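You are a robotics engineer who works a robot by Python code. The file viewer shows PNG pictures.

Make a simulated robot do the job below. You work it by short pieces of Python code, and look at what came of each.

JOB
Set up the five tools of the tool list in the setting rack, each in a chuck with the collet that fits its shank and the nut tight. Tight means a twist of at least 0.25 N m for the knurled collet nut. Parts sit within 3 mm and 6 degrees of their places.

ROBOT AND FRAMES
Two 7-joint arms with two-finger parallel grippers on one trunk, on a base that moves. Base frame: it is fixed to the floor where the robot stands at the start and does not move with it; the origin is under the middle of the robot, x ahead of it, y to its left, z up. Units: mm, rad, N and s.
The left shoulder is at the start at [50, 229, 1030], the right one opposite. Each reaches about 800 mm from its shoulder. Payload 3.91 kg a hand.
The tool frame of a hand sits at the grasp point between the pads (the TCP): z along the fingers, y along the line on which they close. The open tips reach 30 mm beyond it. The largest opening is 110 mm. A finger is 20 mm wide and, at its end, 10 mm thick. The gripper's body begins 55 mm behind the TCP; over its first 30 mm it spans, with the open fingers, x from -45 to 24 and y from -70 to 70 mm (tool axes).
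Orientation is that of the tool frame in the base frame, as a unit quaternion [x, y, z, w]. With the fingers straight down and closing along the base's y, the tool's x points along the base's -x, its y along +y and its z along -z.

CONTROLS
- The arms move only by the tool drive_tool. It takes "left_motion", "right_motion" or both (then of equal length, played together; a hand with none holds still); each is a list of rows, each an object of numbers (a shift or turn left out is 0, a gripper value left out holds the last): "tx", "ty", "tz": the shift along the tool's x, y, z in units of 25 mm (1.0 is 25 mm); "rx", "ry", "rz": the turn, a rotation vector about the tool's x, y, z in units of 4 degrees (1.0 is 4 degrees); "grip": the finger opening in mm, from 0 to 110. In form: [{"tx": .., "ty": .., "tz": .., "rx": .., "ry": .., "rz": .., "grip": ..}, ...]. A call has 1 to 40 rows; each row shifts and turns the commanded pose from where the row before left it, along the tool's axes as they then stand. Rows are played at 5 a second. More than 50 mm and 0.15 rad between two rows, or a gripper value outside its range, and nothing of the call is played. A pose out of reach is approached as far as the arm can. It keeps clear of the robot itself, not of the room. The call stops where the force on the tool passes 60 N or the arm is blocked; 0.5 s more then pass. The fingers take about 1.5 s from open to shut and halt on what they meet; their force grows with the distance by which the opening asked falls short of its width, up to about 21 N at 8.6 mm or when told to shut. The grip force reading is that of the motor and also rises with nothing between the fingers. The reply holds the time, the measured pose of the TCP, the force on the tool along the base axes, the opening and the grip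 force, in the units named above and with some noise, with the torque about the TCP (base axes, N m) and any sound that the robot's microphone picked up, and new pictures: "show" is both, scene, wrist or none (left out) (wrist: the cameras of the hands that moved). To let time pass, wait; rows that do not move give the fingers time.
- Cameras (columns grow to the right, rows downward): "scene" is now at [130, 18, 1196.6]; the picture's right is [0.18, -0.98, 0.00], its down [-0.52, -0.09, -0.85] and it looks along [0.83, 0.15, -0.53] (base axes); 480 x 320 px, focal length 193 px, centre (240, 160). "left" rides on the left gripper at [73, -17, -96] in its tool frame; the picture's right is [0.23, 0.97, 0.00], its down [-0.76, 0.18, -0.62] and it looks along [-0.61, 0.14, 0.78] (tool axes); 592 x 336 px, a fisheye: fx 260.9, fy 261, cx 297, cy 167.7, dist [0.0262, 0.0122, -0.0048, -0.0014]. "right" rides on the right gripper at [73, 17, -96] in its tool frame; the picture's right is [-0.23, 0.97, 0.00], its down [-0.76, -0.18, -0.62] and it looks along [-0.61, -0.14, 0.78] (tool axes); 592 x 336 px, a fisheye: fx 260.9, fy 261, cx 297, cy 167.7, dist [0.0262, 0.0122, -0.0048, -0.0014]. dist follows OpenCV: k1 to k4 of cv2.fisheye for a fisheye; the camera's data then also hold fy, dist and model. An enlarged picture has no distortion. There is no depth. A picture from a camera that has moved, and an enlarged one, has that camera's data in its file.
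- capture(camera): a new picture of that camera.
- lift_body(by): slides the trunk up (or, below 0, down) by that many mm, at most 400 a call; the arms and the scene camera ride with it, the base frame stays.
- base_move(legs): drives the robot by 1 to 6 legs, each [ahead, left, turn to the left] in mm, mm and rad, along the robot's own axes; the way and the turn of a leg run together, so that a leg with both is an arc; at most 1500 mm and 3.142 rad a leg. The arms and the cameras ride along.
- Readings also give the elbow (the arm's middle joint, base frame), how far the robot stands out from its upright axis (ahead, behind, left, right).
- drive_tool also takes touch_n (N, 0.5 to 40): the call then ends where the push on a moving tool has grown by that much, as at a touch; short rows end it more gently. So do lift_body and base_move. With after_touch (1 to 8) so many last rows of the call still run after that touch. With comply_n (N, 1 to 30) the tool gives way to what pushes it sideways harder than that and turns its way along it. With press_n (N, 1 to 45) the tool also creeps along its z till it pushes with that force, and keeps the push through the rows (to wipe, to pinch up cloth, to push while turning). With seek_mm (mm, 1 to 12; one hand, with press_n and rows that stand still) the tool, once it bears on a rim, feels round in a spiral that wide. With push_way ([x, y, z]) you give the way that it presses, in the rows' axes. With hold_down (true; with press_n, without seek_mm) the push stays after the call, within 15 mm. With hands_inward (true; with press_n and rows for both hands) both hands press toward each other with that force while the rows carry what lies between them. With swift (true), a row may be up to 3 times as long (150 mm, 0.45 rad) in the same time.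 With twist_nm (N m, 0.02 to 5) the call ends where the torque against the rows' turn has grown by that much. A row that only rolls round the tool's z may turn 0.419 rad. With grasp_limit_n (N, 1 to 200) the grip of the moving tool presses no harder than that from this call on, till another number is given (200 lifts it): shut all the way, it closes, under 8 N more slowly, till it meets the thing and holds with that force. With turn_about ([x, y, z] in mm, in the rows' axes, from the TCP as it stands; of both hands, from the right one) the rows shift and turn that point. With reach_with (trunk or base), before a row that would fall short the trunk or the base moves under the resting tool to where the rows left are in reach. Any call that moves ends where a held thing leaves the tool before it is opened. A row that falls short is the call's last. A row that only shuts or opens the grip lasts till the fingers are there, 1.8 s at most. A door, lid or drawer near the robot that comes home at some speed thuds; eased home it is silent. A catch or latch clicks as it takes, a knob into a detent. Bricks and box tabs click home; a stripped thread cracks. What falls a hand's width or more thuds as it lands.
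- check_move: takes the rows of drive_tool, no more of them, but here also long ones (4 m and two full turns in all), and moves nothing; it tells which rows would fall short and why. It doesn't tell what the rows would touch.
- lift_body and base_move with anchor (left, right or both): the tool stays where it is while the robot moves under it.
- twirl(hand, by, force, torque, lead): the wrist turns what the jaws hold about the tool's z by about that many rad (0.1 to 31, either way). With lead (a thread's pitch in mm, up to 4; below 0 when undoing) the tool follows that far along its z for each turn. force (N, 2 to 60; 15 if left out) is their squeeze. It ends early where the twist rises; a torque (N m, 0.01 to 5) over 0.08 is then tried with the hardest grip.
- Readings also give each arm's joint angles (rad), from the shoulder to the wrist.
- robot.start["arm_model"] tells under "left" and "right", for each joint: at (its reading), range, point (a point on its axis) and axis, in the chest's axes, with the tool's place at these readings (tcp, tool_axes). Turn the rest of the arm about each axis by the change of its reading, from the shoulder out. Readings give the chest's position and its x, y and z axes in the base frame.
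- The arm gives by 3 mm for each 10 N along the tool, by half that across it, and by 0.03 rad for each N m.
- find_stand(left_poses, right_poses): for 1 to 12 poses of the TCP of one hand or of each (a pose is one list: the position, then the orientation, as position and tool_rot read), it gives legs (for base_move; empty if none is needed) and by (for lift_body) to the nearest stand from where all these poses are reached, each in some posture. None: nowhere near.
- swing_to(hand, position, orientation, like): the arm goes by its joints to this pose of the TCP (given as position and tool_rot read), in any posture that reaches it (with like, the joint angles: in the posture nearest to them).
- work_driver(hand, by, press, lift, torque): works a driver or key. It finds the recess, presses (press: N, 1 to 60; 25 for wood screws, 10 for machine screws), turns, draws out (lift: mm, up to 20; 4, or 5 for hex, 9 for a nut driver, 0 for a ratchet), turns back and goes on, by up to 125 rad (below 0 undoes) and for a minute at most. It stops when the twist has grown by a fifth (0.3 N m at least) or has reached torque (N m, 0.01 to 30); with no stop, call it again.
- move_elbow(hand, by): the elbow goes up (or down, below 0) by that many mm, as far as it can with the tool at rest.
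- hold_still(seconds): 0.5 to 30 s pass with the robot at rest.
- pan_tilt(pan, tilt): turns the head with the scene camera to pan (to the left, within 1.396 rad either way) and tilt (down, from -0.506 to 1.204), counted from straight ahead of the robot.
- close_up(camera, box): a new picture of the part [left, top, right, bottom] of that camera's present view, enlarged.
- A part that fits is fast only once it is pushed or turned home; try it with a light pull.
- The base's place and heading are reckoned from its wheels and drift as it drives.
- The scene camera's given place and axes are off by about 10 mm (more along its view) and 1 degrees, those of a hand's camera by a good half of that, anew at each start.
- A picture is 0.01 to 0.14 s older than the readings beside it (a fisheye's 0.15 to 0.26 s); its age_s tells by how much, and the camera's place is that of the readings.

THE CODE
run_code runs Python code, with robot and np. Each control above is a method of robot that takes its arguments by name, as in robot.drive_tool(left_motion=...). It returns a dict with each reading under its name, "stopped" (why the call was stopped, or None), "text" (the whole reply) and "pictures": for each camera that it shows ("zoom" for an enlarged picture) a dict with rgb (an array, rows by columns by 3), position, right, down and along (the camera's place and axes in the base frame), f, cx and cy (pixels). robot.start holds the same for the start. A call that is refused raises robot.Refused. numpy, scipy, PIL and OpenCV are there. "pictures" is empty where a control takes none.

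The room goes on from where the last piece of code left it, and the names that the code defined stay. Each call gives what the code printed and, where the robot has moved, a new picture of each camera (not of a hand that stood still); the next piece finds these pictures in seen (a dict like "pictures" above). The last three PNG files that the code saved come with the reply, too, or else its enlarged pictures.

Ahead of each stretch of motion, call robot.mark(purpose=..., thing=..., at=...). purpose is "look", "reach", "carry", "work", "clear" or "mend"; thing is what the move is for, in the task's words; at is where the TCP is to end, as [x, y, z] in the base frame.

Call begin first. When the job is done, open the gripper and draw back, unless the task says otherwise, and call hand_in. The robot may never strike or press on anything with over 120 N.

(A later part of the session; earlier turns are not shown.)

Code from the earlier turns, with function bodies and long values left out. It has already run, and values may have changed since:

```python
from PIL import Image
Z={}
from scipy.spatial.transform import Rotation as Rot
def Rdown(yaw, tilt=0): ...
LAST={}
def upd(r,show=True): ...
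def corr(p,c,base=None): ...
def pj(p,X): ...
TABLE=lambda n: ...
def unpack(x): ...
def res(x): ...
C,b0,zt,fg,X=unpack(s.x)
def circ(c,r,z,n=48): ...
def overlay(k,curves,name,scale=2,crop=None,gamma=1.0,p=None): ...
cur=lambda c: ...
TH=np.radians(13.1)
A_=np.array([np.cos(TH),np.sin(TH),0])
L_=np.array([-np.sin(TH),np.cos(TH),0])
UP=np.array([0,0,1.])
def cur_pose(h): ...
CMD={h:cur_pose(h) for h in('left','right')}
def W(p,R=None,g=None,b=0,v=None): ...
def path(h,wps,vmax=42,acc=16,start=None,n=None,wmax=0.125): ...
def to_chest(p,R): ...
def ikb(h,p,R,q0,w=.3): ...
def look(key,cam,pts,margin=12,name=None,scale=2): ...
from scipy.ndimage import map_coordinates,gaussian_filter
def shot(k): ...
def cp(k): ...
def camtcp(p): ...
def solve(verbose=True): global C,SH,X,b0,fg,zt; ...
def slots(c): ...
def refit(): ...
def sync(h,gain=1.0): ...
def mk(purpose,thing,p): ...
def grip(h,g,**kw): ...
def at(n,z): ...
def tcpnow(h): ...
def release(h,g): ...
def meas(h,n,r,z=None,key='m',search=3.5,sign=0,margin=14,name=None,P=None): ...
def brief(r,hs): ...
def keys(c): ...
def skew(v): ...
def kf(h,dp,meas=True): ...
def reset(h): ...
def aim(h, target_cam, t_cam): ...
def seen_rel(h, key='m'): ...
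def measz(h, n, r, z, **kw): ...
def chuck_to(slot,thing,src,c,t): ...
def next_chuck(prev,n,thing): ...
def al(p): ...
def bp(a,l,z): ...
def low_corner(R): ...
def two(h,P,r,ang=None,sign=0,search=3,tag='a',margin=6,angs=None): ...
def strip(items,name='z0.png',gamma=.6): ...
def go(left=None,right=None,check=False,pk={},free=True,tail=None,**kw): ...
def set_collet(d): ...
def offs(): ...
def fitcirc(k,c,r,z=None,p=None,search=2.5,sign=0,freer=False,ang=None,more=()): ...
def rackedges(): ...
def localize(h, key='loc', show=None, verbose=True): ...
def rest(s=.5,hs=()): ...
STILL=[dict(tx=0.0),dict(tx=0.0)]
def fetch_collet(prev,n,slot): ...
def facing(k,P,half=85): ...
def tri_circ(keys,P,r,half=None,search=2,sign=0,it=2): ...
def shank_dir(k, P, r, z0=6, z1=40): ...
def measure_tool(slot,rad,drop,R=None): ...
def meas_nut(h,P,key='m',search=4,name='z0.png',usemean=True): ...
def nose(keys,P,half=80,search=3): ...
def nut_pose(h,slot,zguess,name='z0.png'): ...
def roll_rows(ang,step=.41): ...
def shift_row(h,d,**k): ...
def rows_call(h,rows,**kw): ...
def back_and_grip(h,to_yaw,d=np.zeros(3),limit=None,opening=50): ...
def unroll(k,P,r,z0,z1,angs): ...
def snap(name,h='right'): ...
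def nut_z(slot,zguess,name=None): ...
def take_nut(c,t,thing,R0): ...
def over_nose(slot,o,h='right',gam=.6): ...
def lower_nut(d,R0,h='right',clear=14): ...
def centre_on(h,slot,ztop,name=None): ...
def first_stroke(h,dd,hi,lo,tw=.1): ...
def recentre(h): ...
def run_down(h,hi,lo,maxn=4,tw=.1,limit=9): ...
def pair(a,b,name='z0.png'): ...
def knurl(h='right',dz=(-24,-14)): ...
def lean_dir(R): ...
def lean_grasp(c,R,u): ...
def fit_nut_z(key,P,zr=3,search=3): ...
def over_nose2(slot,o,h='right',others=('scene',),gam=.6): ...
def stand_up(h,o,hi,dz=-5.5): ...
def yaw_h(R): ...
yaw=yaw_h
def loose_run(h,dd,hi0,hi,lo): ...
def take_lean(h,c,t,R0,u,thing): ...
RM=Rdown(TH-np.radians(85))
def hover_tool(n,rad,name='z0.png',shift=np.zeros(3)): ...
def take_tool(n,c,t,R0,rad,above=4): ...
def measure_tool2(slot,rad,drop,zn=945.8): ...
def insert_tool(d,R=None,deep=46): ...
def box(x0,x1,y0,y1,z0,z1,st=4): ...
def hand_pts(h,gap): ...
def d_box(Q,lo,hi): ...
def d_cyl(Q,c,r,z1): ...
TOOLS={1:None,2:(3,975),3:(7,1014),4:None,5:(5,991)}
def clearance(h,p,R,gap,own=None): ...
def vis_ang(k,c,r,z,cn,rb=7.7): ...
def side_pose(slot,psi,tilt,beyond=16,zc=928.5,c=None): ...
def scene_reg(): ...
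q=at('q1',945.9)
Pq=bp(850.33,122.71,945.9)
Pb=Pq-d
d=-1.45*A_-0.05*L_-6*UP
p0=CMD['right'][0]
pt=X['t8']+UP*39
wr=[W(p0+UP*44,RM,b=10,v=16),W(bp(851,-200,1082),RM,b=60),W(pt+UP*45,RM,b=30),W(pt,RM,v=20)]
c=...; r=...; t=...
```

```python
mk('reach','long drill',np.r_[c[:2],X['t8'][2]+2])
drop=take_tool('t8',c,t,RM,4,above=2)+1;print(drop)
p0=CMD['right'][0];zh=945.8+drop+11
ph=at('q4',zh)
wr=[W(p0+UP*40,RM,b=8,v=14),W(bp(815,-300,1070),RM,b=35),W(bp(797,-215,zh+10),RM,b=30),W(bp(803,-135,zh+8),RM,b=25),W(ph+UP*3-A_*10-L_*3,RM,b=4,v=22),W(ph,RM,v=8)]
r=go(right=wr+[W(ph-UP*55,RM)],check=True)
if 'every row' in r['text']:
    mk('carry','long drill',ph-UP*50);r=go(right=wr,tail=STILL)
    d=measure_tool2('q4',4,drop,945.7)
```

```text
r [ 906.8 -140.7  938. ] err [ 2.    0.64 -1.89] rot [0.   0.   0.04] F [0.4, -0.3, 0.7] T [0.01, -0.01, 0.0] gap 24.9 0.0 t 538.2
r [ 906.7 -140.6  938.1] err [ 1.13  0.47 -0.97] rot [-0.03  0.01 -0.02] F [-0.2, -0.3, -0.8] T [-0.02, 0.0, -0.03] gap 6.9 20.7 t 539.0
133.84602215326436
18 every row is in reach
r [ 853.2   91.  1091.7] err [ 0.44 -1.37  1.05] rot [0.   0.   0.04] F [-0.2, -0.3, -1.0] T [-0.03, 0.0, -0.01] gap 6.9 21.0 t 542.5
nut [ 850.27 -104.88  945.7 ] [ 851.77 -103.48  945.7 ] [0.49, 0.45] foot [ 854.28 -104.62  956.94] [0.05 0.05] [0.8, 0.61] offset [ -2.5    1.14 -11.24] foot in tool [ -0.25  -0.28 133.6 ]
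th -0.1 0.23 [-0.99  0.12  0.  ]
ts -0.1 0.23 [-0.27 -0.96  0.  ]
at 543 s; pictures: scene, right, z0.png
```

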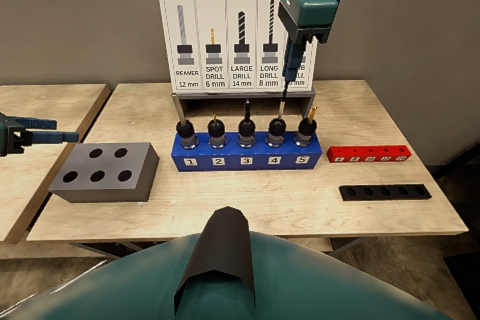

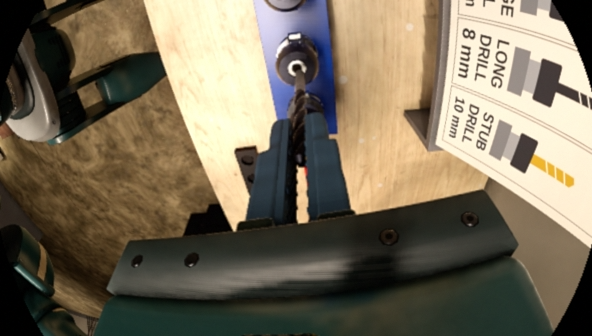

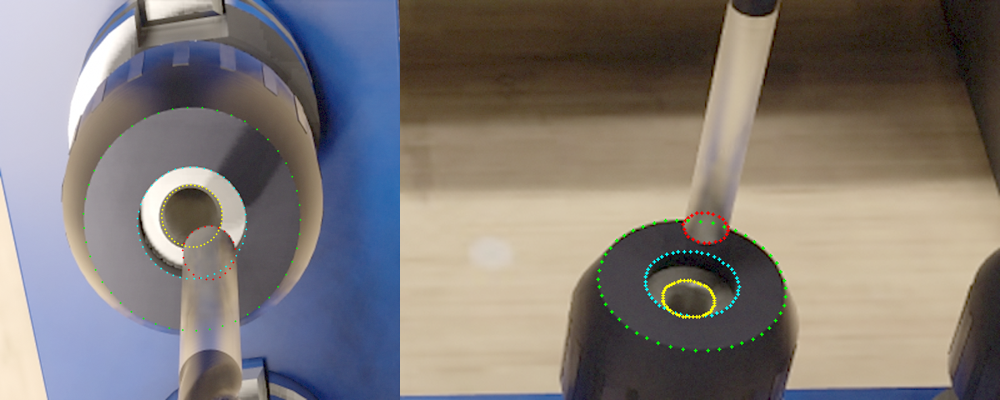

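```python
mk('carry','long drill',cur_pose('right')[0]+d-UP*39)
dep=insert_tool(d,RM)
q=at('q4',945.7);look('t2','scene',[q+UP*100,q+L_*30,q-L_*30-A_*20-UP*30],2,'a.png',2)
```

```text
r [ 850.5   93.3 1040. ] err [0.16 1.26 5.54] rot [ 0.03 -0.16  0.04] F [0.7, -0.4, 0.5] T [0.01, -0.06, 0.02] gap 6.9 20.6 t 546.0
    ["stopped in row 14 (right hand): the force on the tool changed by as much as was asked; the commanded pose now lies on the row's line, as far along as the tool got"]
depth 40.45850153275887
at 546 s; pictures: scene, right, a.png
```

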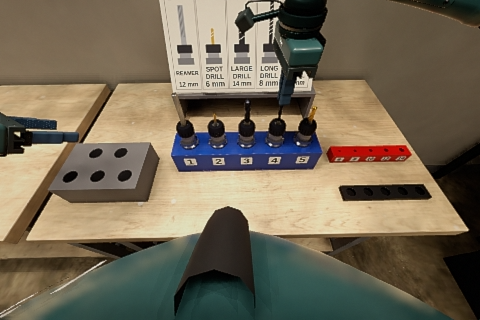

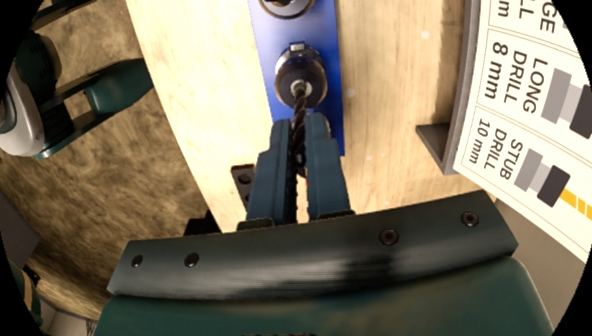

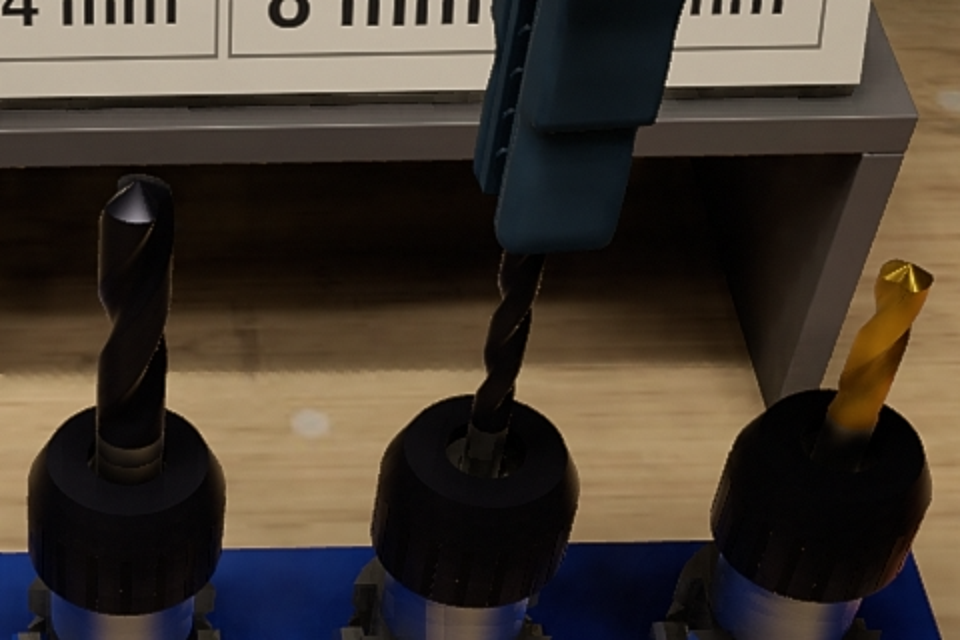

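```python
TOOLS[4]=(4,1039)
q0=np.array(LAST['right_joint angles']);print(q0)
def minclr(h,p,R,gap,own):
    c=clearance(h,p,R,gap,own=own);k=min(c,key=lambda k:c[k][1]);return (k,)+c[k]
for tilt in(55,65,75,85):
  for by in(16,21):
    print('tilt',tilt,'beyond',by,[(psi,minclr('right',*side_pose('c4',psi,tilt,by),48,4)) for psi in(-40,-32,-24,0,24,32,40)])
for tilt in(65,75):
    q=q0.copy()
    for f in np.linspace(0,1,9):
        R=Rdown(TH+np.radians(-85+85*f),np.radians(tilt*f));q,e=ikb('right',bp(851-80*f,-104,1080-100*f),R,q)
    print('mid',np.round(q,2),round(e,2))
    for psi in(0,16,32,16,0,-16,-32):
        q,e=ikb('right',*side_pose('c4',psi,tilt),q);print(tilt,psi,np.round(q,2),round(e,2))
```

```text
[ 1.74  0.5  -1.55  1.65  1.73 -1.66  2.62]
tilt 55 beyond 16 [(-40, ('finger', 'nut3', 0.0)), (-32, ('body', 'tool3', 0.0)), (-24, ('body', 'tool3', 6.1)), (0, ('finger', 'nut5', 12.7)), (24, ('finger', 'nut5', 6.2)), (32, ('body', 'tool5', 0.0)), (40, ('finger', 'nut5', 0.0))]
tilt 55 beyond 21 [(-40, ('finger', 'nut3', 0.0)), (-32, ('body', 'tool3', 1.1)), (-24, ('finger', 'nut3', 6.5)), (0, ('finger', 'nut5', 12.9)), (24, ('finger', 'nut5', 6.3)), (32, ('finger', 'nut5', 1.4)), (40, ('finger', 'nut5', 0.0))]
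tilt 65 beyond 16 [(-40, ('finger', 'nut3', 0.0)), (-32, ('finger', 'nut3', 1.6)), (-24, ('finger', 'nut3', 6.5)), (0, ('finger', 'nut5', 12.8)), (24, ('finger', 'nut5', 6.3)), (32, ('finger', 'nut5', 1.4)), (40, ('finger', 'nut5', 0.0))]
tilt 65 beyond 21 [(-40, ('finger', 'nut3', 0.0)), (-32, ('finger', 'nut3', 1.6)), (-24, ('finger', 'nut3', 6.5)), (0, ('finger', 'nut5', 13.4)), (24, ('finger', 'nut5', 6.2)), (32, ('finger', 'nut5', 1.4)), (40, ('finger', 'nut5', 0.0))]
tilt 75 beyond 16 [(-40, ('finger', 'nut3', 0.0)), (-32, ('finger', 'nut3', 1.6)), (-24, ('finger', 'nut3', 6.5)), (0, ('finger', 'nut5', 13.0)), (24, ('finger', 'nut5', 6.2)), (32, ('finger', 'nut5', 1.4)), (40, ('finger', 'nut5', 0.0))]
tilt 75 beyond 21 [(-40, ('finger', 'nut3', 0.0)), (-32, ('finger', 'nut3', 1.6)), (-24, ('finger', 'nut3', 6.5)), (0, ('finger', 'nut5', 14.0)), (24, ('finger', 'nut5', 6.2)), (32, ('finger', 'nut5', 1.4)), (40, ('finger', 'nut5', 0.0))]
tilt 85 beyond 16 [(-40, ('finger', 'nut3', 0.0)), (-32, ('finger', 'nut3', 1.6)), (-24, ('finger', 'nut3', 6.5)), (0, ('finger', 'nut5', 13.4)), (24, ('finger', 'nut5', 6.3)), (32, ('finger', 'nut5', 1.4)), (40, ('finger', 'nut5', 0.0))]
tilt 85 beyond 21 [(-40, ('finger', 'nut3', 0.0)), (-32, ('finger', 'nut3', 1.6)), (-24, ('finger', 'nut3', 6.5)), (0, ('finger', 'nut5', 14.8)), (24, ('finger', 'nut5', 6.2)), (32, ('finger', 'nut5', 1.4)), (40, ('finger', 'nut5', 0.0))]
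mid [-0.25 -0.29 -0.55  2.48 -0.64 -1.21  0.08] 6.52
65 0 [-0.12 -0.25 -0.39  2.26 -0.49 -1.08  0.13] 0.0
65 16 [-0.05 -0.02 -0.3   2.3  -0.02 -1.13 -0.02] 0.0
65 32 [ 0.03  0.18 -0.22  2.26  0.45 -1.12 -0.19] 0.0
65 16 [-0.05 -0.04 -0.3   2.3  -0.02 -1.13 -0.04] 0.0
65 0 [-0.12 -0.24 -0.39  2.26 -0.49 -1.09  0.13] 0.0
65 -16 [-0.12 -0.37 -0.48  2.14 -0.93 -1.11  0.43] 0.0
65 -32 [ 0.01 -0.37 -0.57  1.97 -1.21 -1.35  0.76] 0.0
mid [-0.17  0.07 -0.67  2.48 -0.72 -1.14  0.48] 0.94
75 0 [-0.06  0.08 -0.56  2.23 -0.63 -0.98  0.58] 0.0
75 16 [ 0.01  0.38 -0.53  2.27 -0.2  -0.86  0.52] 0.0
75 32 [ 0.15  0.69 -0.59  2.23  0.2  -0.63  0.48] 0.0
75 16 [ 0.03  0.4  -0.55  2.27 -0.22 -0.87  0.56] 0.0
75 0 [-0.02  0.15 -0.6   2.23 -0.63 -1.03  0.66] 0.0
75 -16 [-0.01 -0.04 -0.67  2.11 -1.   -1.19  0.8 ] 0.0
75 -32 [ 0.05 -0.19 -0.69  1.93 -1.27 -1.38  0.96] 0.0
at 546 s; pictures: none, as the robot has not moved
```

```python
p0=CMD['right'][0];TI=70;PS=25
pa,Ra=side_pose('c4',PS,TI,16+42)
wr=[W(p0+UP*44,RM,g=28,b=10,v=16),W(bp(792,-115,1084),Rdown(TH+np.radians(-45),np.radians(15)),g=36,b=25),W(bp(768,-125,1020),Rdown(TH+np.radians(0),np.radians(48)),g=48,b=25),W(pa,Ra,g=48,v=20)]
r=go(right=wr,check=True)
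r=go(right=wr+[W(*side_pose('c4',PS,TI))]+[W(*side_pose('c4',ps,TI)) for ps in(8,-8,-25)],check=True)
def path_clear(h,ws,gap,own=None):
    rows,_=path(h,ws);p,R=CMD[h];out=[]
    for row in rows:
        p=p+R.apply(25*np.array([row.get(a,0) for a in('tx','ty','tz')]));R=R*Rot.from_rotvec(np.radians(4)*np.array([row.get(a,0) for a in('rx','ry','rz')]))
        out.append(minclr(h,p,R,row.get('grip',gap),own))
    return out
print(path_clear('right',wr,28))
```

```text
28 right hand would fall short: row 19, 20, 21, 22, 23, 24, 25, 26 (row 19: joint 4 at its end (1 is at the shoulder); short by 5.0 mm and 0.052 rad; another posture of the arm reaches the last pose; with reach_with the robot looks for a place from which the rows are in reach)
Traceback (most recent call last):
  File "code130", line 5, in <module>
    r=go(right=wr+[W(*side_pose('c4',PS,TI))]+[W(*side_pose('c4',ps,TI)) for ps in(8,-8,-25)],check=True)
  File "code44", line 8, in go
    r=robot.check_move(**args);print(N,r['text']);return r
Refused: the rows must be a list of 1 to 40 entries
at 546 s; pictures: scene
```

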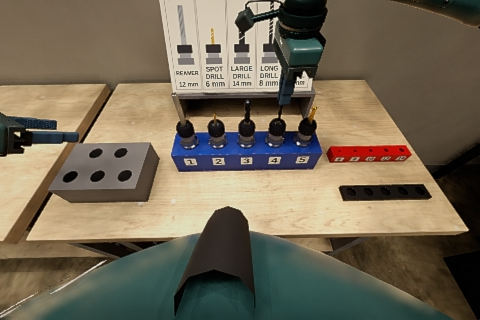

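```python
def trace(h,poses,q,off,lab=None,show=1):
    pp,Rp=None,None
    for i,(p,R) in enumerate(poses):
        n=1 if pp is None else 5
        for f in np.linspace(0,1,n+1)[1:]:
            pi=p if pp is None else pp+(p-pp)*f;Ri=R if pp is None else Rot.from_rotvec((R*Rp.inv()).as_rotvec()*f)*Rp
            q,e=ikb(h,pi-off,Ri,q)
        pp,Rp=p,R
        if show: print('  ',lab[i] if lab else i,np.round(q,2),round(e,1))
    return q
for off in(UP*90,-A_*80):
    print(al(off))
    poses=[(p0+UP*60,RM),(bp(800,-112,1060),Rdown(TH+np.radians(-45),np.radians(12))),(bp(778,-122,985),Rdown(TH+np.radians(0),np.radians(42))),(pa,Ra)]+[side_pose('c4',ps,TI) for ps in(25,0,-25)]
    trace('right',poses,q0,off)
    ps_=(150,170,188,170,150,130,110,90,70,55)
    trace('left',[cur_pose('left')]+[side_pose('c1',ps,-46) for ps in ps_],np.array(LAST['left_joint angles']),off,('now',)+ps_)
```

```text
[ 0.  0. 90.]
   0 [ 1.69  0.51 -1.58  1.67  1.68 -1.61  2.63] 0.0
   1 [ 1.69  0.53 -1.69  1.97  1.48 -1.6   2.2 ] 0.0
   2 [ 1.62  0.6  -2.11  2.36  0.51 -1.43  1.99] 0.0
   3 [ 1.45  0.76 -2.4   2.21 -0.59 -1.13  2.11] 0.0
   4 [ 1.43  0.67 -2.35  2.07 -0.54 -1.07  2.15] 0.0
   5 [ 1.27  0.48 -2.16  2.04 -0.23 -1.58  2.08] 0.0
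   6 [ 1.13  0.28 -1.95  1.84 -0.01 -1.96  2.11] 0.0
   now [ 1.19  1.75 -1.64  2.14 -1.61  0.36 -0.19] 0.0
   150 [ 1.04  0.96 -1.58  2.13 -2.77  0.84  1.06] 0.0
   170 [ 1.71  0.57 -2.37  2.15 -2.83  1.08  2.03] 4.4
   188 [ 1.66  0.43 -2.3   2.11 -2.66  1.35  2.25] 0.0
   170 [ 1.71  0.57 -2.37  2.15 -2.83  1.08  2.03] 4.4
   150 [ 0.62  0.9  -1.09  2.13 -2.71  0.94  0.75] 0.0
   130 [ 0.78  1.   -1.21  2.03 -2.23  0.67  0.2 ] 0.0
   110 [ 0.86  0.98 -1.23  1.86 -1.6   0.7  -0.58] 0.0
   90 [ 0.89  0.88 -1.17  1.64 -1.29  0.99 -1.11] 0.0
   70 [ 0.97  0.74 -1.17  1.41 -1.19  1.3  -1.45] 0.0
   55 [ 1.04  0.62 -1.21  1.22 -1.18  1.52 -1.68] 0.0
[-80.  -0.  -0.]
   0 [ 1.82  0.31 -1.53  1.16  1.74 -1.77  2.34] 0.0
   1 [ 1.81  0.44 -1.59  1.59  1.59 -1.72  1.91] 0.0
   2 [ 1.73  0.67 -1.83  2.17  0.83 -1.35  1.63] 0.0
   3 [ 1.44  0.92 -1.93  2.17 -0.17 -0.81  1.7 ] 0.0
   4 [ 1.42  0.81 -1.91  2.01 -0.16 -0.77  1.73] 0.0
   5 [ 1.34  0.58 -1.84  2.   -0.03 -1.39  1.79] 0.0
   6 [ 1.27  0.32 -1.73  1.78  0.08 -1.84  1.87] 0.0
   now [ 1.35  1.58 -1.42  1.96 -1.47  0.71 -0.17] 0.0
   150 [ 1.25  0.89 -1.45  1.97 -2.32  0.89  0.76] 0.0
   170 [ 1.21  0.77 -1.42  2.01 -2.57  1.23  1.19] 0.0
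   188 [ 1.21  0.62 -1.41  1.96 -2.66  1.54  1.45] 0.0
   170 [ 1.21  0.77 -1.42  2.01 -2.57  1.23  1.19] 0.0
   150 [ 1.25  0.89 -1.45  1.97 -2.32  0.89  0.76] 0.0
   130 [ 1.3   0.94 -1.48  1.84 -1.81  0.69  0.08] 0.0
   110 [ 1.24  0.89 -1.37  1.63 -1.33  0.84 -0.65] 0.0
   90 [ 1.24  0.76 -1.29  1.37 -1.11  1.15 -1.13] 0.0
   70 [ 1.28  0.58 -1.28  1.06 -1.04  1.48 -1.5 ] 0.0
   55 [ 1.34  0.42 -1.31  0.78 -1.05  1.72 -1.78] 0.0
at 546 s; pictures: none, as the robot has not moved
```

```python
p0=CMD['right'][0]
mk('clear','long drill',p0+UP*46);release('right',28)
r=go(right=[W(p0+UP*46,RM,g=34,v=18)]);assert not r['stopped']
TI=65;pa,Ra=side_pose('c4',PS,TI,16+42)
mk('reach','collet nut',pa)
r=upd(robot.base_move(legs=[[-75,0,0]]),False);print(r['stopped'],LAST['robot x, y, heading'],LAST['chest position'])
for h in('left','right'): reset(h);print(h,al(cur_pose(h)[0]))
rest(.5)
reg2=scene_reg()
wr=[W(bp(778,-118,1020),Rdown(TH+np.radians(-25),np.radians(25)),g=44,b=30),W(bp(785,-132,965),Rdown(TH+np.radians(12),np.radians(52)),g=48,b=15),W(pa,Ra,g=48,v=20)]
r=go(right=wr,check=True)
def path_clear(h,ws,gap,own=None):
    rows,_=path(h,ws);p,R=CMD[h];out=[]
    for row in rows:
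        p=p+R.apply(25*np.array([row.get(a,0) for a in('tx','ty','tz')]));R=R*Rot.from_rotvec(np.radians(4)*np.array([row.get(a,0) for a in('rx','ry','rz')]))
        out.append(minclr(h,p,R,row.get('grip',gap),own))
    return out
print(path_clear('right',wr,34))
def long_rows(h,poses):
    p,R=CMD[h];rows=[]
    for q,Q in poses:
        v=R.inv().apply(q-p)/25;w=np.degrees((R.inv()*Q).as_rotvec())/4;rows.append(dict(zip(('tx','ty','tz','rx','ry','rz'),map(float,np.r_[v,w]))));p,R=q,Q
    return rows
print(robot.check_move(right_motion=long_rows('right',[(w['p'],w['R']) for w in wr]+[side_pose('c4',ps,TI) for ps in(25,12,0,-12,-25,-28)]))['text'])
print([(psi,minclr('right',*side_pose('c4',psi,TI),48,4),clearance('right',*side_pose('c4',psi,TI),48,4)['body']) for psi in(-28,-25,25,28)])
```

```text
r [ 850.5   93.3 1039.9] err [ 0.16  1.26 -0.14] rot [ 0.03 -0.16  0.04] F [0.2, -0.3, -0.4] T [0.0, 0.05, 0.03] gap 27.9 0.0 t 546.8
r [ 850.6   92.9 1086.2] err [0.26 0.86 0.16] rot [ 0.09 -0.07  0.04] F [0.0, 0.0, 0.4] T [-0.04, 0.01, -0.02] gap 34.0 0.1 t 547.9
None [304.1, 73.1, 0.212] [302.4, 72.4, 1150.7]
left [711.94 370.68 998.9 ]
right [ 773.26 -100.89 1086.7 ]
c1 [-0.57  0.18  0.  ] 0.33
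c4 [ 0.04 -0.06  0.  ] 0.38
c2 [-0.49 -0.14  0.  ] 0.4
c5 [-0.27  0.37  0.  ] 0.27
23 every row is in reach
[('tip', 'tool4', 43.2), ('tip', 'tool4', 40.7), ('tip', 'tool4', 37.6), ('tip', 'tool4', 35.7), ('tip', 'tool4', 34.7), ('tip', 'tool4', 34.1), ('tip', 'tool4', 34.0), ('tip', 'tool4', 34.2), ('tip', 'tool4', 34.8), ('tip', 'tool4', 35.7), ('tip', 'tool4', 35.5), ('tip', 'tool4', 35.8), ('tip', 'tool4', 36.4), ('tip', 'nut4', 33.2), ('tip', 'nut5', 28.0), ('tip', 'nut5', 20.9), ('tip', 'nut5', 16.4), ('tip', 'nut5', 13.7), ('tip', 'nut5', 11.7), ('tip', 'nut5', 10.6), ('tip', 'nut5', 10.6), ('tip', 'nut5', 11.4), ('finger', 'nut5', 9.6)]
every row is in reach
[(-28, ('finger', 'nut3', 4.2), ('tool3', 11.3)), (-25, ('finger', 'nut3', 6.0), ('tool3', 14.9)), (25, ('finger', 'nut5', 5.7), ('nut5', 15.9)), (28, ('finger', 'nut5', 4.0), ('nut5', 12.6))]
at 550 s; pictures: scene, right, left, 866_zoom.png, 868_zoom.png, 870_zoom.png
```

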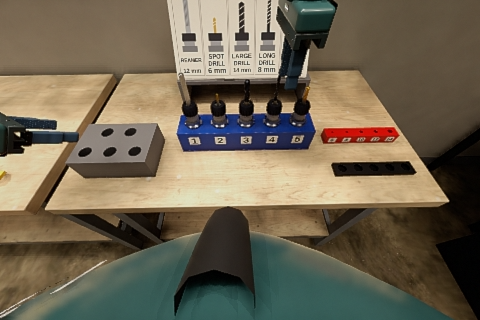

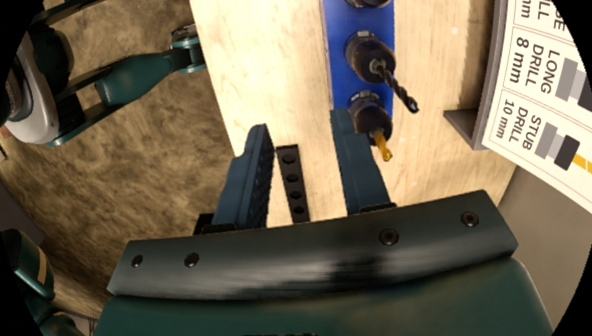

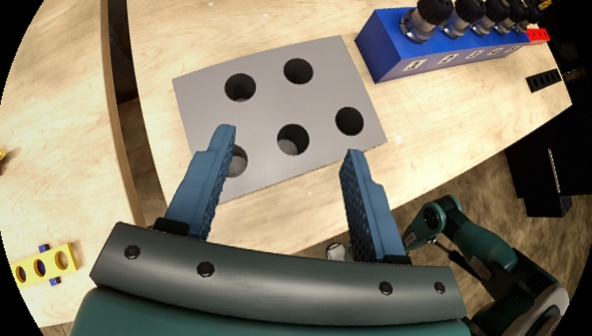

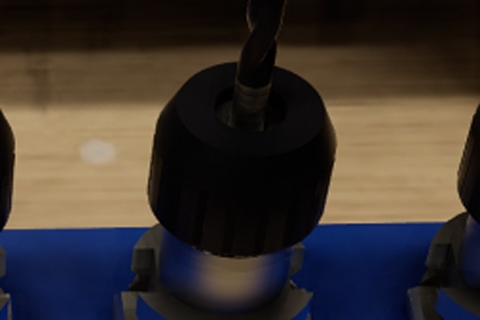

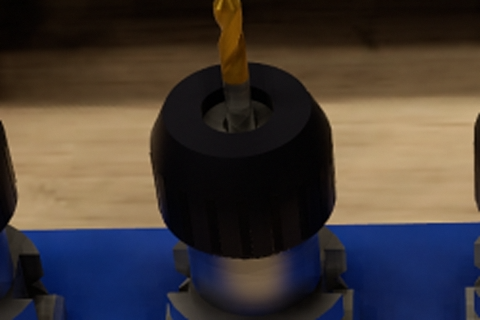

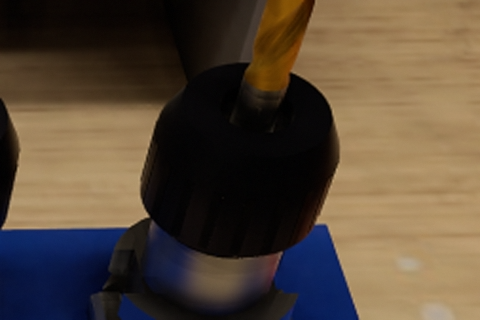

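```python
r=go(right=wr,tail=STILL,touch_n=None) if False else go(right=wr,tail=STILL)
print(LAST['right_joint angles'],al(np.array(LAST['right_elbow'])))
P=at('c4',932)
look('sg','right',[P+e*34+UP*z for e in(A_,-A_,L_,-L_) for z in(-25,25)],2)
def nut_outline(k,c,ztop):
    return [circ(c,17.05,ztop),circ(c,21,ztop-9),circ(c,21,ztop-26),circ(c,4,ztop+15,16)]
overlay('sg',nut_outline('sg',X['c4'],945.7),'a.png',1.5,gamma=.55)
print(al(cp('sg')['position']),al(camtcp(Z['sg'])[0]),al(cur_pose('right')[0]))
```

```text
r [812.4  60.  952.5] err [ 1.    0.07 -0.51] rot [-0.01  0.07  0.13] F [0.9, 0.9, 0.0] T [-0.02, 0.0, 0.0] gap 48.0 0.1 t 554.8
[1.504, 0.916, -1.927, 2.182, 0.042, -0.805, 1.583] [ 552.15 -466.9  1129.7 ]
[ 692.44 -162.09  927.24] [ 806.05 -125.92  952.83] [ 804.86 -125.69  952.5 ]
at 555 s; pictures: scene, right, a.png
```

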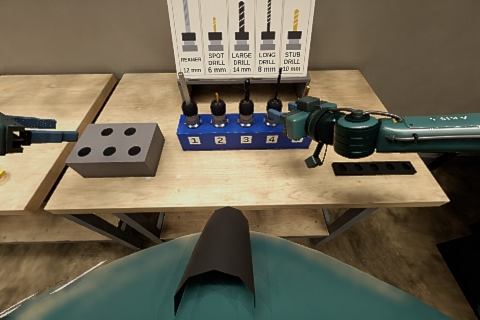

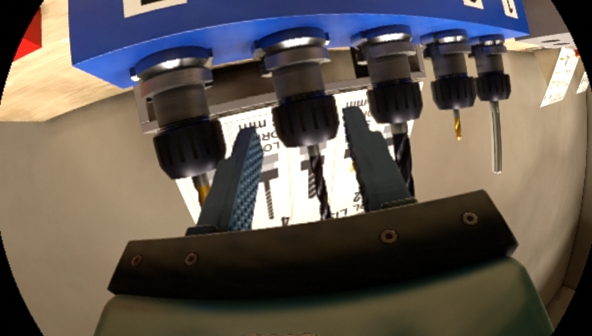

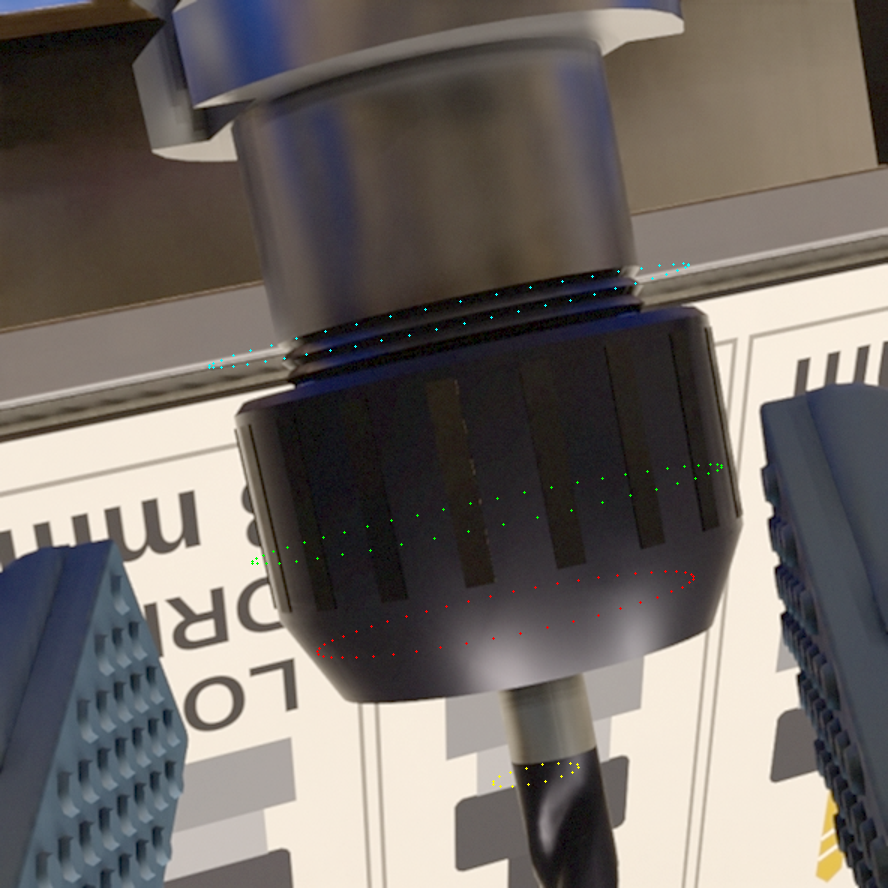

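```python
from scipy.optimize import minimize
def nut_edges(k,c,ax=UP):
    # c: nut top centre. returns pairs (point, outward normal) of visible silhouette
    v=cp(k)['position']-c;v=v-ax*(v@ax);D=np.linalg.norm(v);v/=D;s=np.cross(ax,v);E=[]
    for sg in(1,-1):
        def sil(r): a=np.arccos(r/D);return v*np.cos(a)+sg*s*np.sin(a)
        for z in np.linspace(-24,-10.5,10): n=sil(21);E.append((c+ax*z+n*21,n))
        for f in np.linspace(.15,.85,8):
            r=17.05+3.95*f;n=sil(r);E.append((c-ax*9*f+n*r,(n*9+ax*3.95)/9.83))
    for a in np.linspace(-1.2,1.2,16):
        n=v*np.cos(a)+s*np.sin(a);E.append((c+n*17.05,ax))
    return np.array([e[0] for e in E]),np.array([e[1] for e in E])
def pjs(p,Q):
    d=(Q-p['position'])@np.array([p['right'],p['down'],p['along']]).T;return np.stack([p['cx']+p['f']*d[:,0]/d[:,2],p['cy']+p['f']*d[:,1]/d[:,2]],1)
def fit_side(k,c0):
    p=cp(k);g0=np.log(Z[k]['rgb'].astype(float).mean(2)+25)
    v=p['position']-c0;v[2]=0;v/=np.linalg.norm(v);s=np.cross(UP,v)
    def sc(x,g,w):
        Q,N=nut_edges(k,c0+x[0]*v+x[1]*s+x[2]*UP);a=pjs(p,Q+N*w)-.5;b=pjs(p,Q-N*w)-.5
        d=map_coordinates(g,a.T[::-1],order=1,mode='nearest')-map_coordinates(g,b.T[::-1],order=1,mode='nearest');return -np.mean(np.tanh(1.5*d))
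    g=gaussian_filter(g0,3);best=min(((sc((0,y,z),g,.7),(0,y,z)) for y in np.arange(-6,6.1,.5) for z in np.arange(-8,8.1,.5)))[1]
    for sg,w in((2,.5),(1,.2)):
        g=gaussian_filter(g0,sg);r=minimize(sc,best,args=(g,w),method='Nelder-Mead',options=dict(initial_simplex=np.r_[[best],np.array(best)+np.diag([2,.4,.4])],xatol=.01));best=r.x
    c=c0+best[0]*v+best[1]*s+best[2]*UP;return c,-r.fun,best
cN,s,x=fit_side('sg',at('c4',945.7));t,R=camtcp(Z['sg'])
print(al(cN),s,x,'grip centre in tool',R.inv().apply(cN-UP*17.2-t))
overlay('sg',[nut_edges('sg',cN)[0],circ(cN,21,cN[2]-26),circ(cN,16,cN[2]-40),circ(cN,4,cN[2]+15,16)],'a.png',1.5,gamma=.55)
# scene cross-check: finger corners from the readings
p,Rm=cur_pose('right');P=at('c4',935)
look('ss','scene',[P+e*55+UP*z for e in(A_,-A_,L_,-L_) for z in(-10,25)],2)
fing=lambda p,R,g:[p+R.apply([x,sy*y,30]) for x in(-10,10) for sy in(1,-1) for y in(g/2,g/2+10)]
overlay('ss',[fing(p,Rm,48),fing(t-(cN-at('c4',945.7)),R,48),circ(X['c4'],17.05,945.7)],'b.png',2,gamma=.55)
```

```text
[ 853.07 -101.34  950.27] 0.6525452083386706 [-2.15 -1.31  4.57] grip centre in tool [-4.58  2.4  56.38]
at 555 s; pictures: a.png, b.png
```

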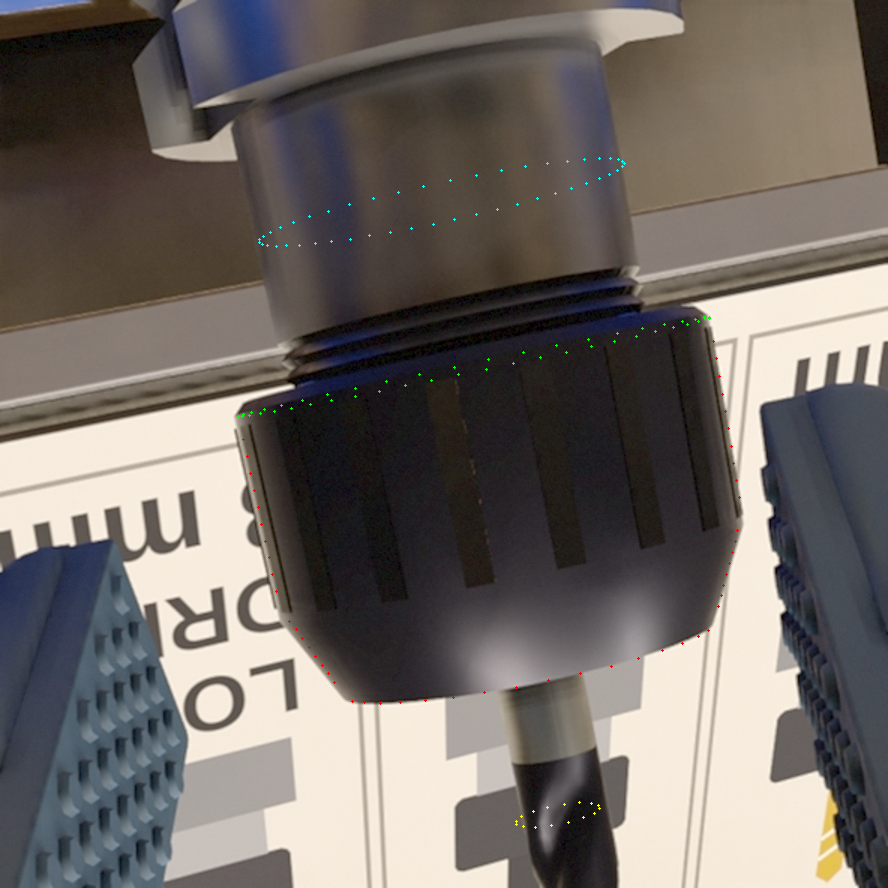

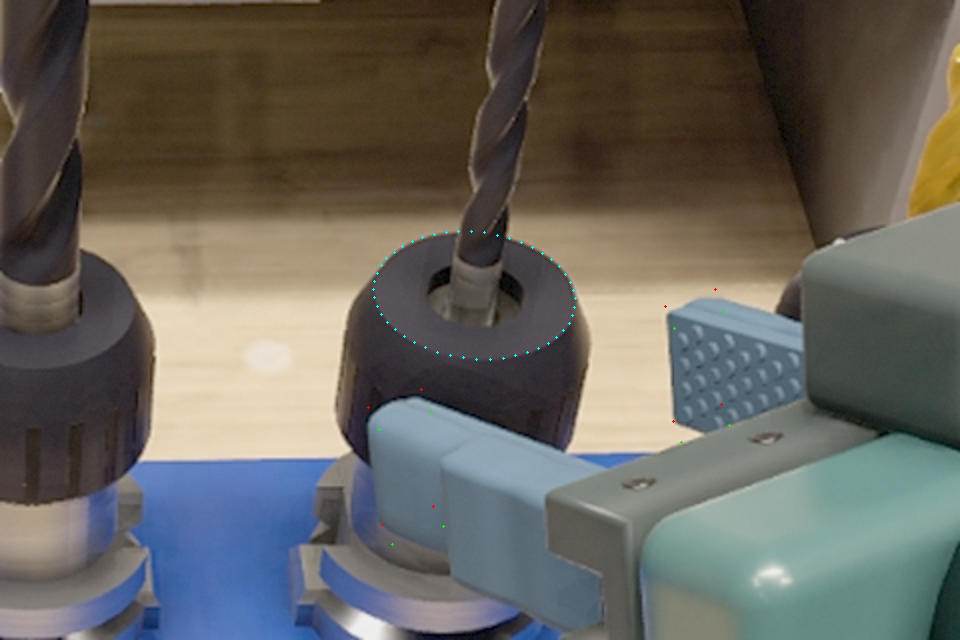

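```python
def arc_rows(h,c,ang,n=None,dz=0):
    n=n or int(np.ceil(abs(ang)/7.5));p,R=CMD[h];poses=[]
    for i in range(1,n+1):
        Q=Rot.from_euler('z',np.radians(ang*i/n));poses.append((c+Q.apply(p-c)+UP*dz*i/n,Q*R))
    return long_rows(h,poses)
def twist(h,c):
    F=np.array(LAST[h+'_force']);T=np.array(LAST[h+'_ft_torque']);p,R=cur_pose(h);return T[2]+np.cross(-R.apply([0,0,BY])/1000,F)[2]
def side_call(h,rows,**kw):
    r=upd(robot.drive_tool(**{h+'_motion':rows},**kw),False);p,R=CMD[h]
    for row in rows:
        p=p+R.apply(25*np.array([row.get(a,0) for a in('tx','ty','tz')]));R=R*Rot.from_rotvec(np.radians(4)*np.array([row.get(a,0) for a in('rx','ry','rz')]))
    CMD[h]=(p,R)
    if r['stopped']: reset(h)
    brief(r,[h]);print('    psi',round(yaw(cur_pose(h)[1]),1),'twist',round(twist(h,None),3),'q',r[h+'_joint angles']);return r
BY=16
pc_,Rc=CMD['right'];pg=(pc_+cur_pose('right')[0])/2+Rc.apply([-2.7,2.2,39.8]);print(al(pg),al(side_pose('c4',PS,TI)[0]))
mk('reach','collet nut',pg)
r=go(right=[W(pg-Rc.apply([0,0,31]),Rc,b=3,v=5),W(pg,Rc,v=5)],touch_n=6,tail=None)
rest(.5,['right']);print('tare',twist('right',None))
look('sg','right',[at('c4',935)+e*34+UP*z for e in(A_,-A_,L_,-L_) for z in(-22,22)],2)
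cN,s,x=fit_side('sg',at('c4',948));t,R=camtcp(Z['sg'])
print(al(cN),s,x,'grip centre in tool',R.inv().apply(cN-UP*17.2-t))
overlay('sg',[nut_edges('sg',cN)[0],circ(cN,21,cN[2]-26)],'a.png',1.5,gamma=.55)
P=at('c4',935);look('ss','scene',[P+e*75+UP*z for e in(A_,-A_,L_,-L_) for z in(-10,25)],2)
overlay('ss',[],'b.png',2,gamma=.55)
```

```text
[ 837.36 -107.88  938.26] [ 838.36 -109.44  935.26]
r [840.1  84.3 937.1] err [ 0.08 -0.42 -1.16] rot [-0.15  0.18 -0.01] F [-0.2, -0.2, -0.2] T [0.01, -0.03, 0.03] gap 48.0 0.0 t 557.3
r [840.   84.3 937.1] err [-0.02 -0.42 -1.16] rot [-0.15  0.18 -0.01] F [-1.1, 0.5, 0.3] T [0.0, 0.01, 0.03] gap 48.0 0.1 t 557.8
tare 0.014475047341995773
[ 851.27 -102.51  947.9 ] 0.6756086894129848 [-0.03 -0.84 -0.1 ] grip centre in tool [-0.45 -0.34 15.87]
at 558 s; pictures: scene, right, a.png, b.png
```

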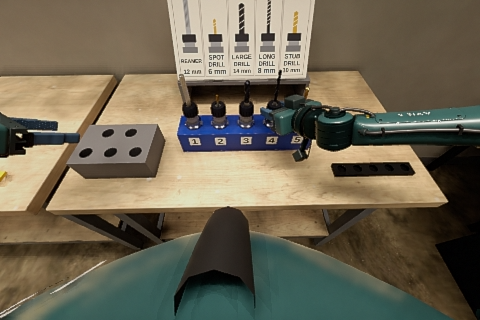

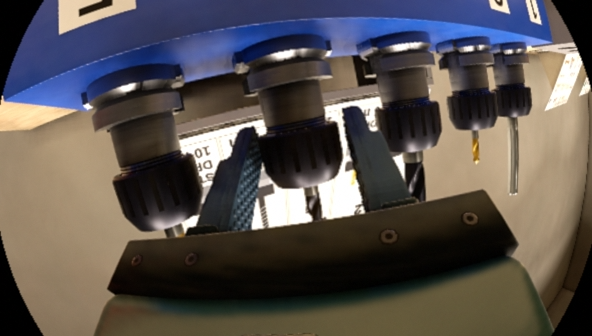

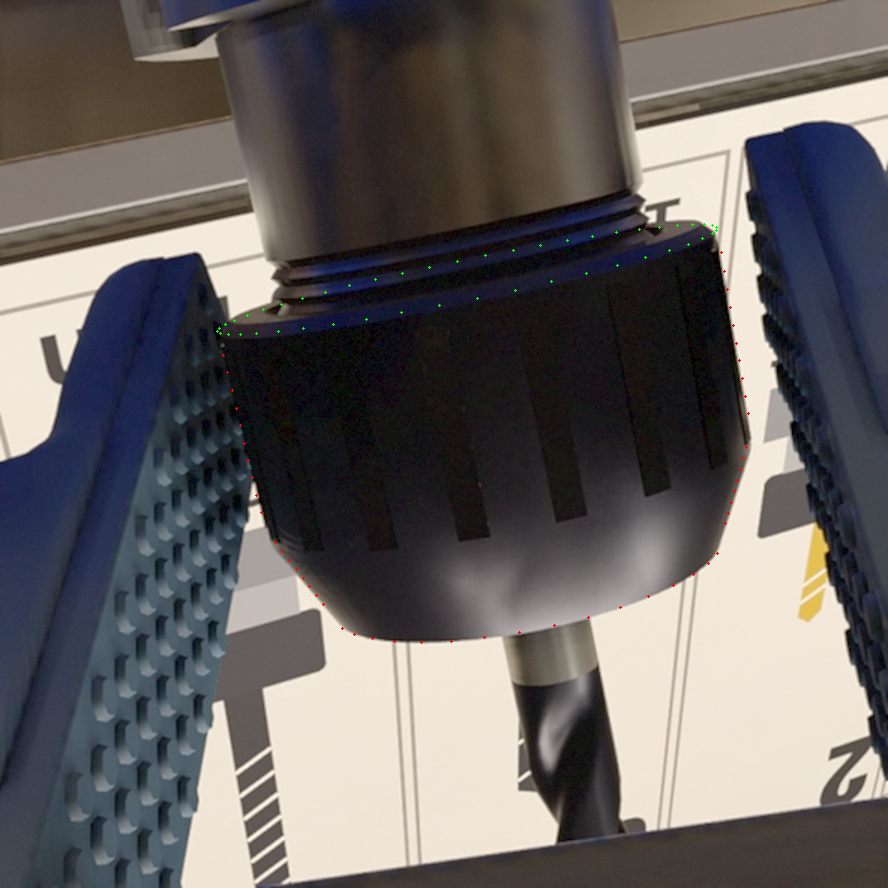

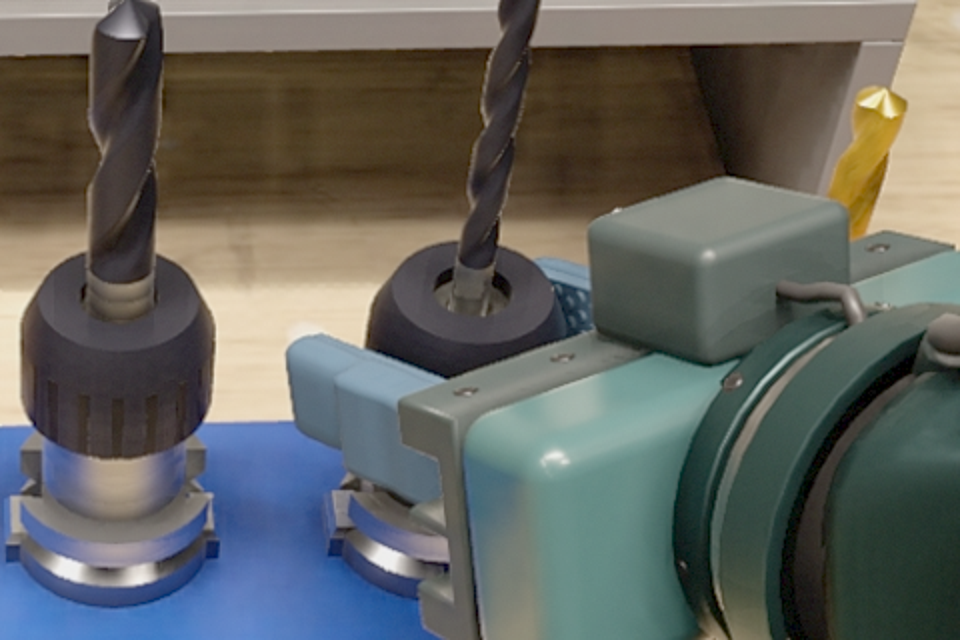

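```python
def kshot(h):
    t,R=tcpnow(h);look('g',h,[t+R.apply([x,y,z]) for x in(-14,14) for y in(-27,27) for z in(-4,30)],2);return Image.fromarray((255*(Z['g']['rgb']/255.)**.45).astype('uint8'))
p,R=CMD['right'];c4=p+R.apply([0,0,BY]);mk('work','collet nut',c4+Rot.from_euler('z',np.radians(-50)).apply(p-c4))
side_call('right',[dict(grip=0)]+STILL,grasp_limit_n=200);ia=kshot('right')
r=side_call('right',arc_rows('right',c4,-50)+STILL+STILL,twist_nm=.42);ib=kshot('right');pair(ia,ib,'a.png')
P=at('c4',935);look('ss','scene',[P+e*75+UP*z for e in(A_,-A_,L_,-L_) for z in(-10,25)],2)
overlay('ss',[],'b.png',2,gamma=.55)
```

```text
r [840.1  84.2 937.1] err [ 0.08 -0.52 -1.16] rot [-0.15  0.18 -0.01] F [0.5, -0.2, -0.5] T [0.01, 0.0, 0.02] gap 41.4 20.7 t 558.7
    psi 25.1 twist 0.027 q [1.457, 0.808, -1.908, 2.032, 0.024, -0.768, 1.606]
r [836.9  96.  937.5] err [-0.33 -0.65 -0.76] rot [-0.26  0.23  0.09] F [-1.0, -2.4, 0.2] T [-0.01, 0.02, 0.06] gap 41.4 21.3 t 561.0
    psi -24.8 twist 0.097 q [1.325, 0.335, -1.73, 1.819, 0.225, -1.827, 1.887]
at 561 s; pictures: scene, right, a.png, b.png
```

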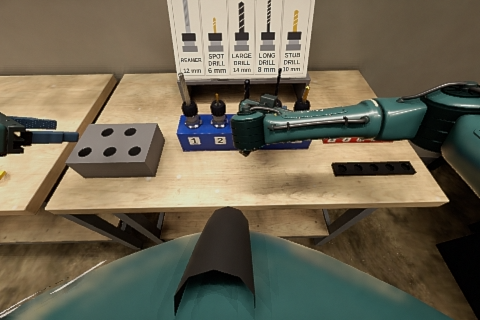

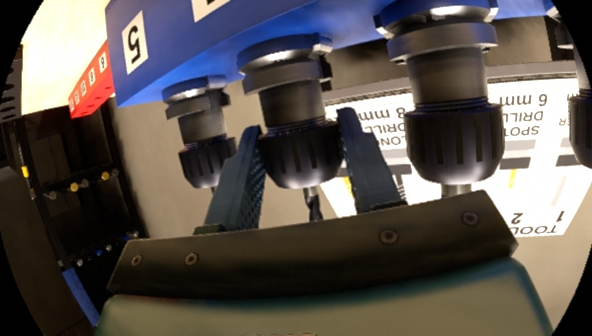

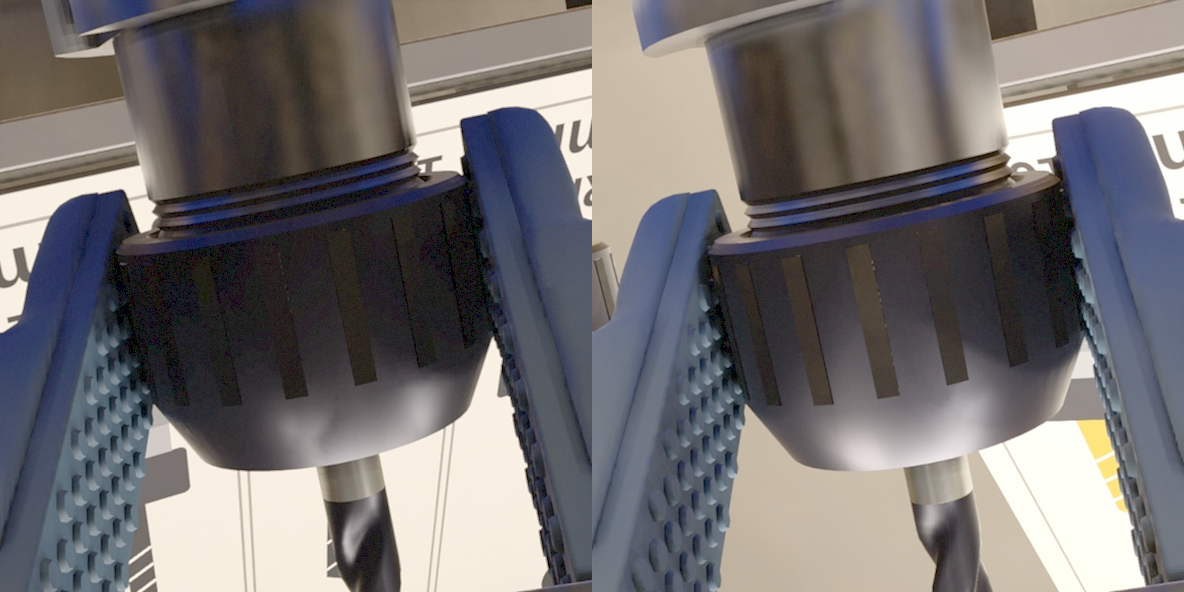

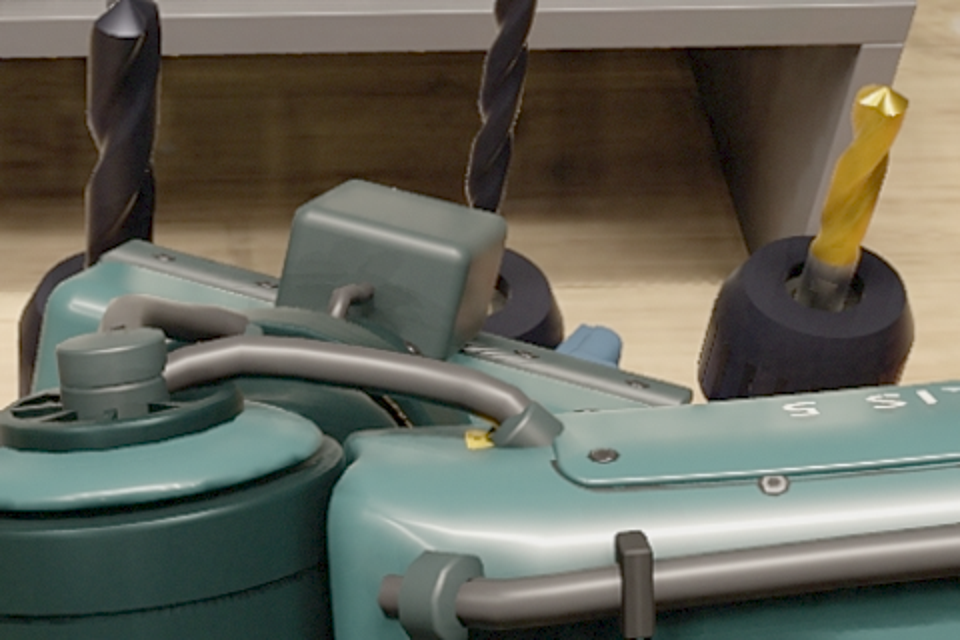

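```python
def side_stroke(h,c,back,ang,tw=.42,op=48):
    side_call(h,[dict(grip=op)]+arc_rows(h,c,back,n=int(np.ceil(abs(back)/8.4)))+[dict(grip=0)]+STILL);ia=kshot(h)
    r=side_call(h,arc_rows(h,c,-ang)+STILL+STILL,twist_nm=tw);ib=kshot(h);pair(ia,ib,'a.png');return r
r=side_stroke('right',c4,50,50)
```

```text
r [839.5  84.4 938.1] err [-0.52 -0.32 -0.16] rot [ 0.13 -0.16 -0.04] F [-2.0, -0.3, 0.5] T [0.01, 0.02, -0.01] gap 40.7 21.5 t 564.5
    psi 25.0 twist -0.025 q [1.468, 0.806, -1.92, 2.032, 0.01, -0.764, 1.623]
r [839.7  95.4 938.4] err [ 2.47 -1.25  0.14] rot [-0.19  0.22  0.4 ] F [-2.2, -3.7, -0.2] T [0.01, 0.02, 0.16] gap 40.2 21.4 t 567.6
    psi -24.5 twist 0.219 q [1.33, 0.337, -1.738, 1.819, 0.229, -1.82, 1.892]
at 568 s; pictures: scene, a.png
```

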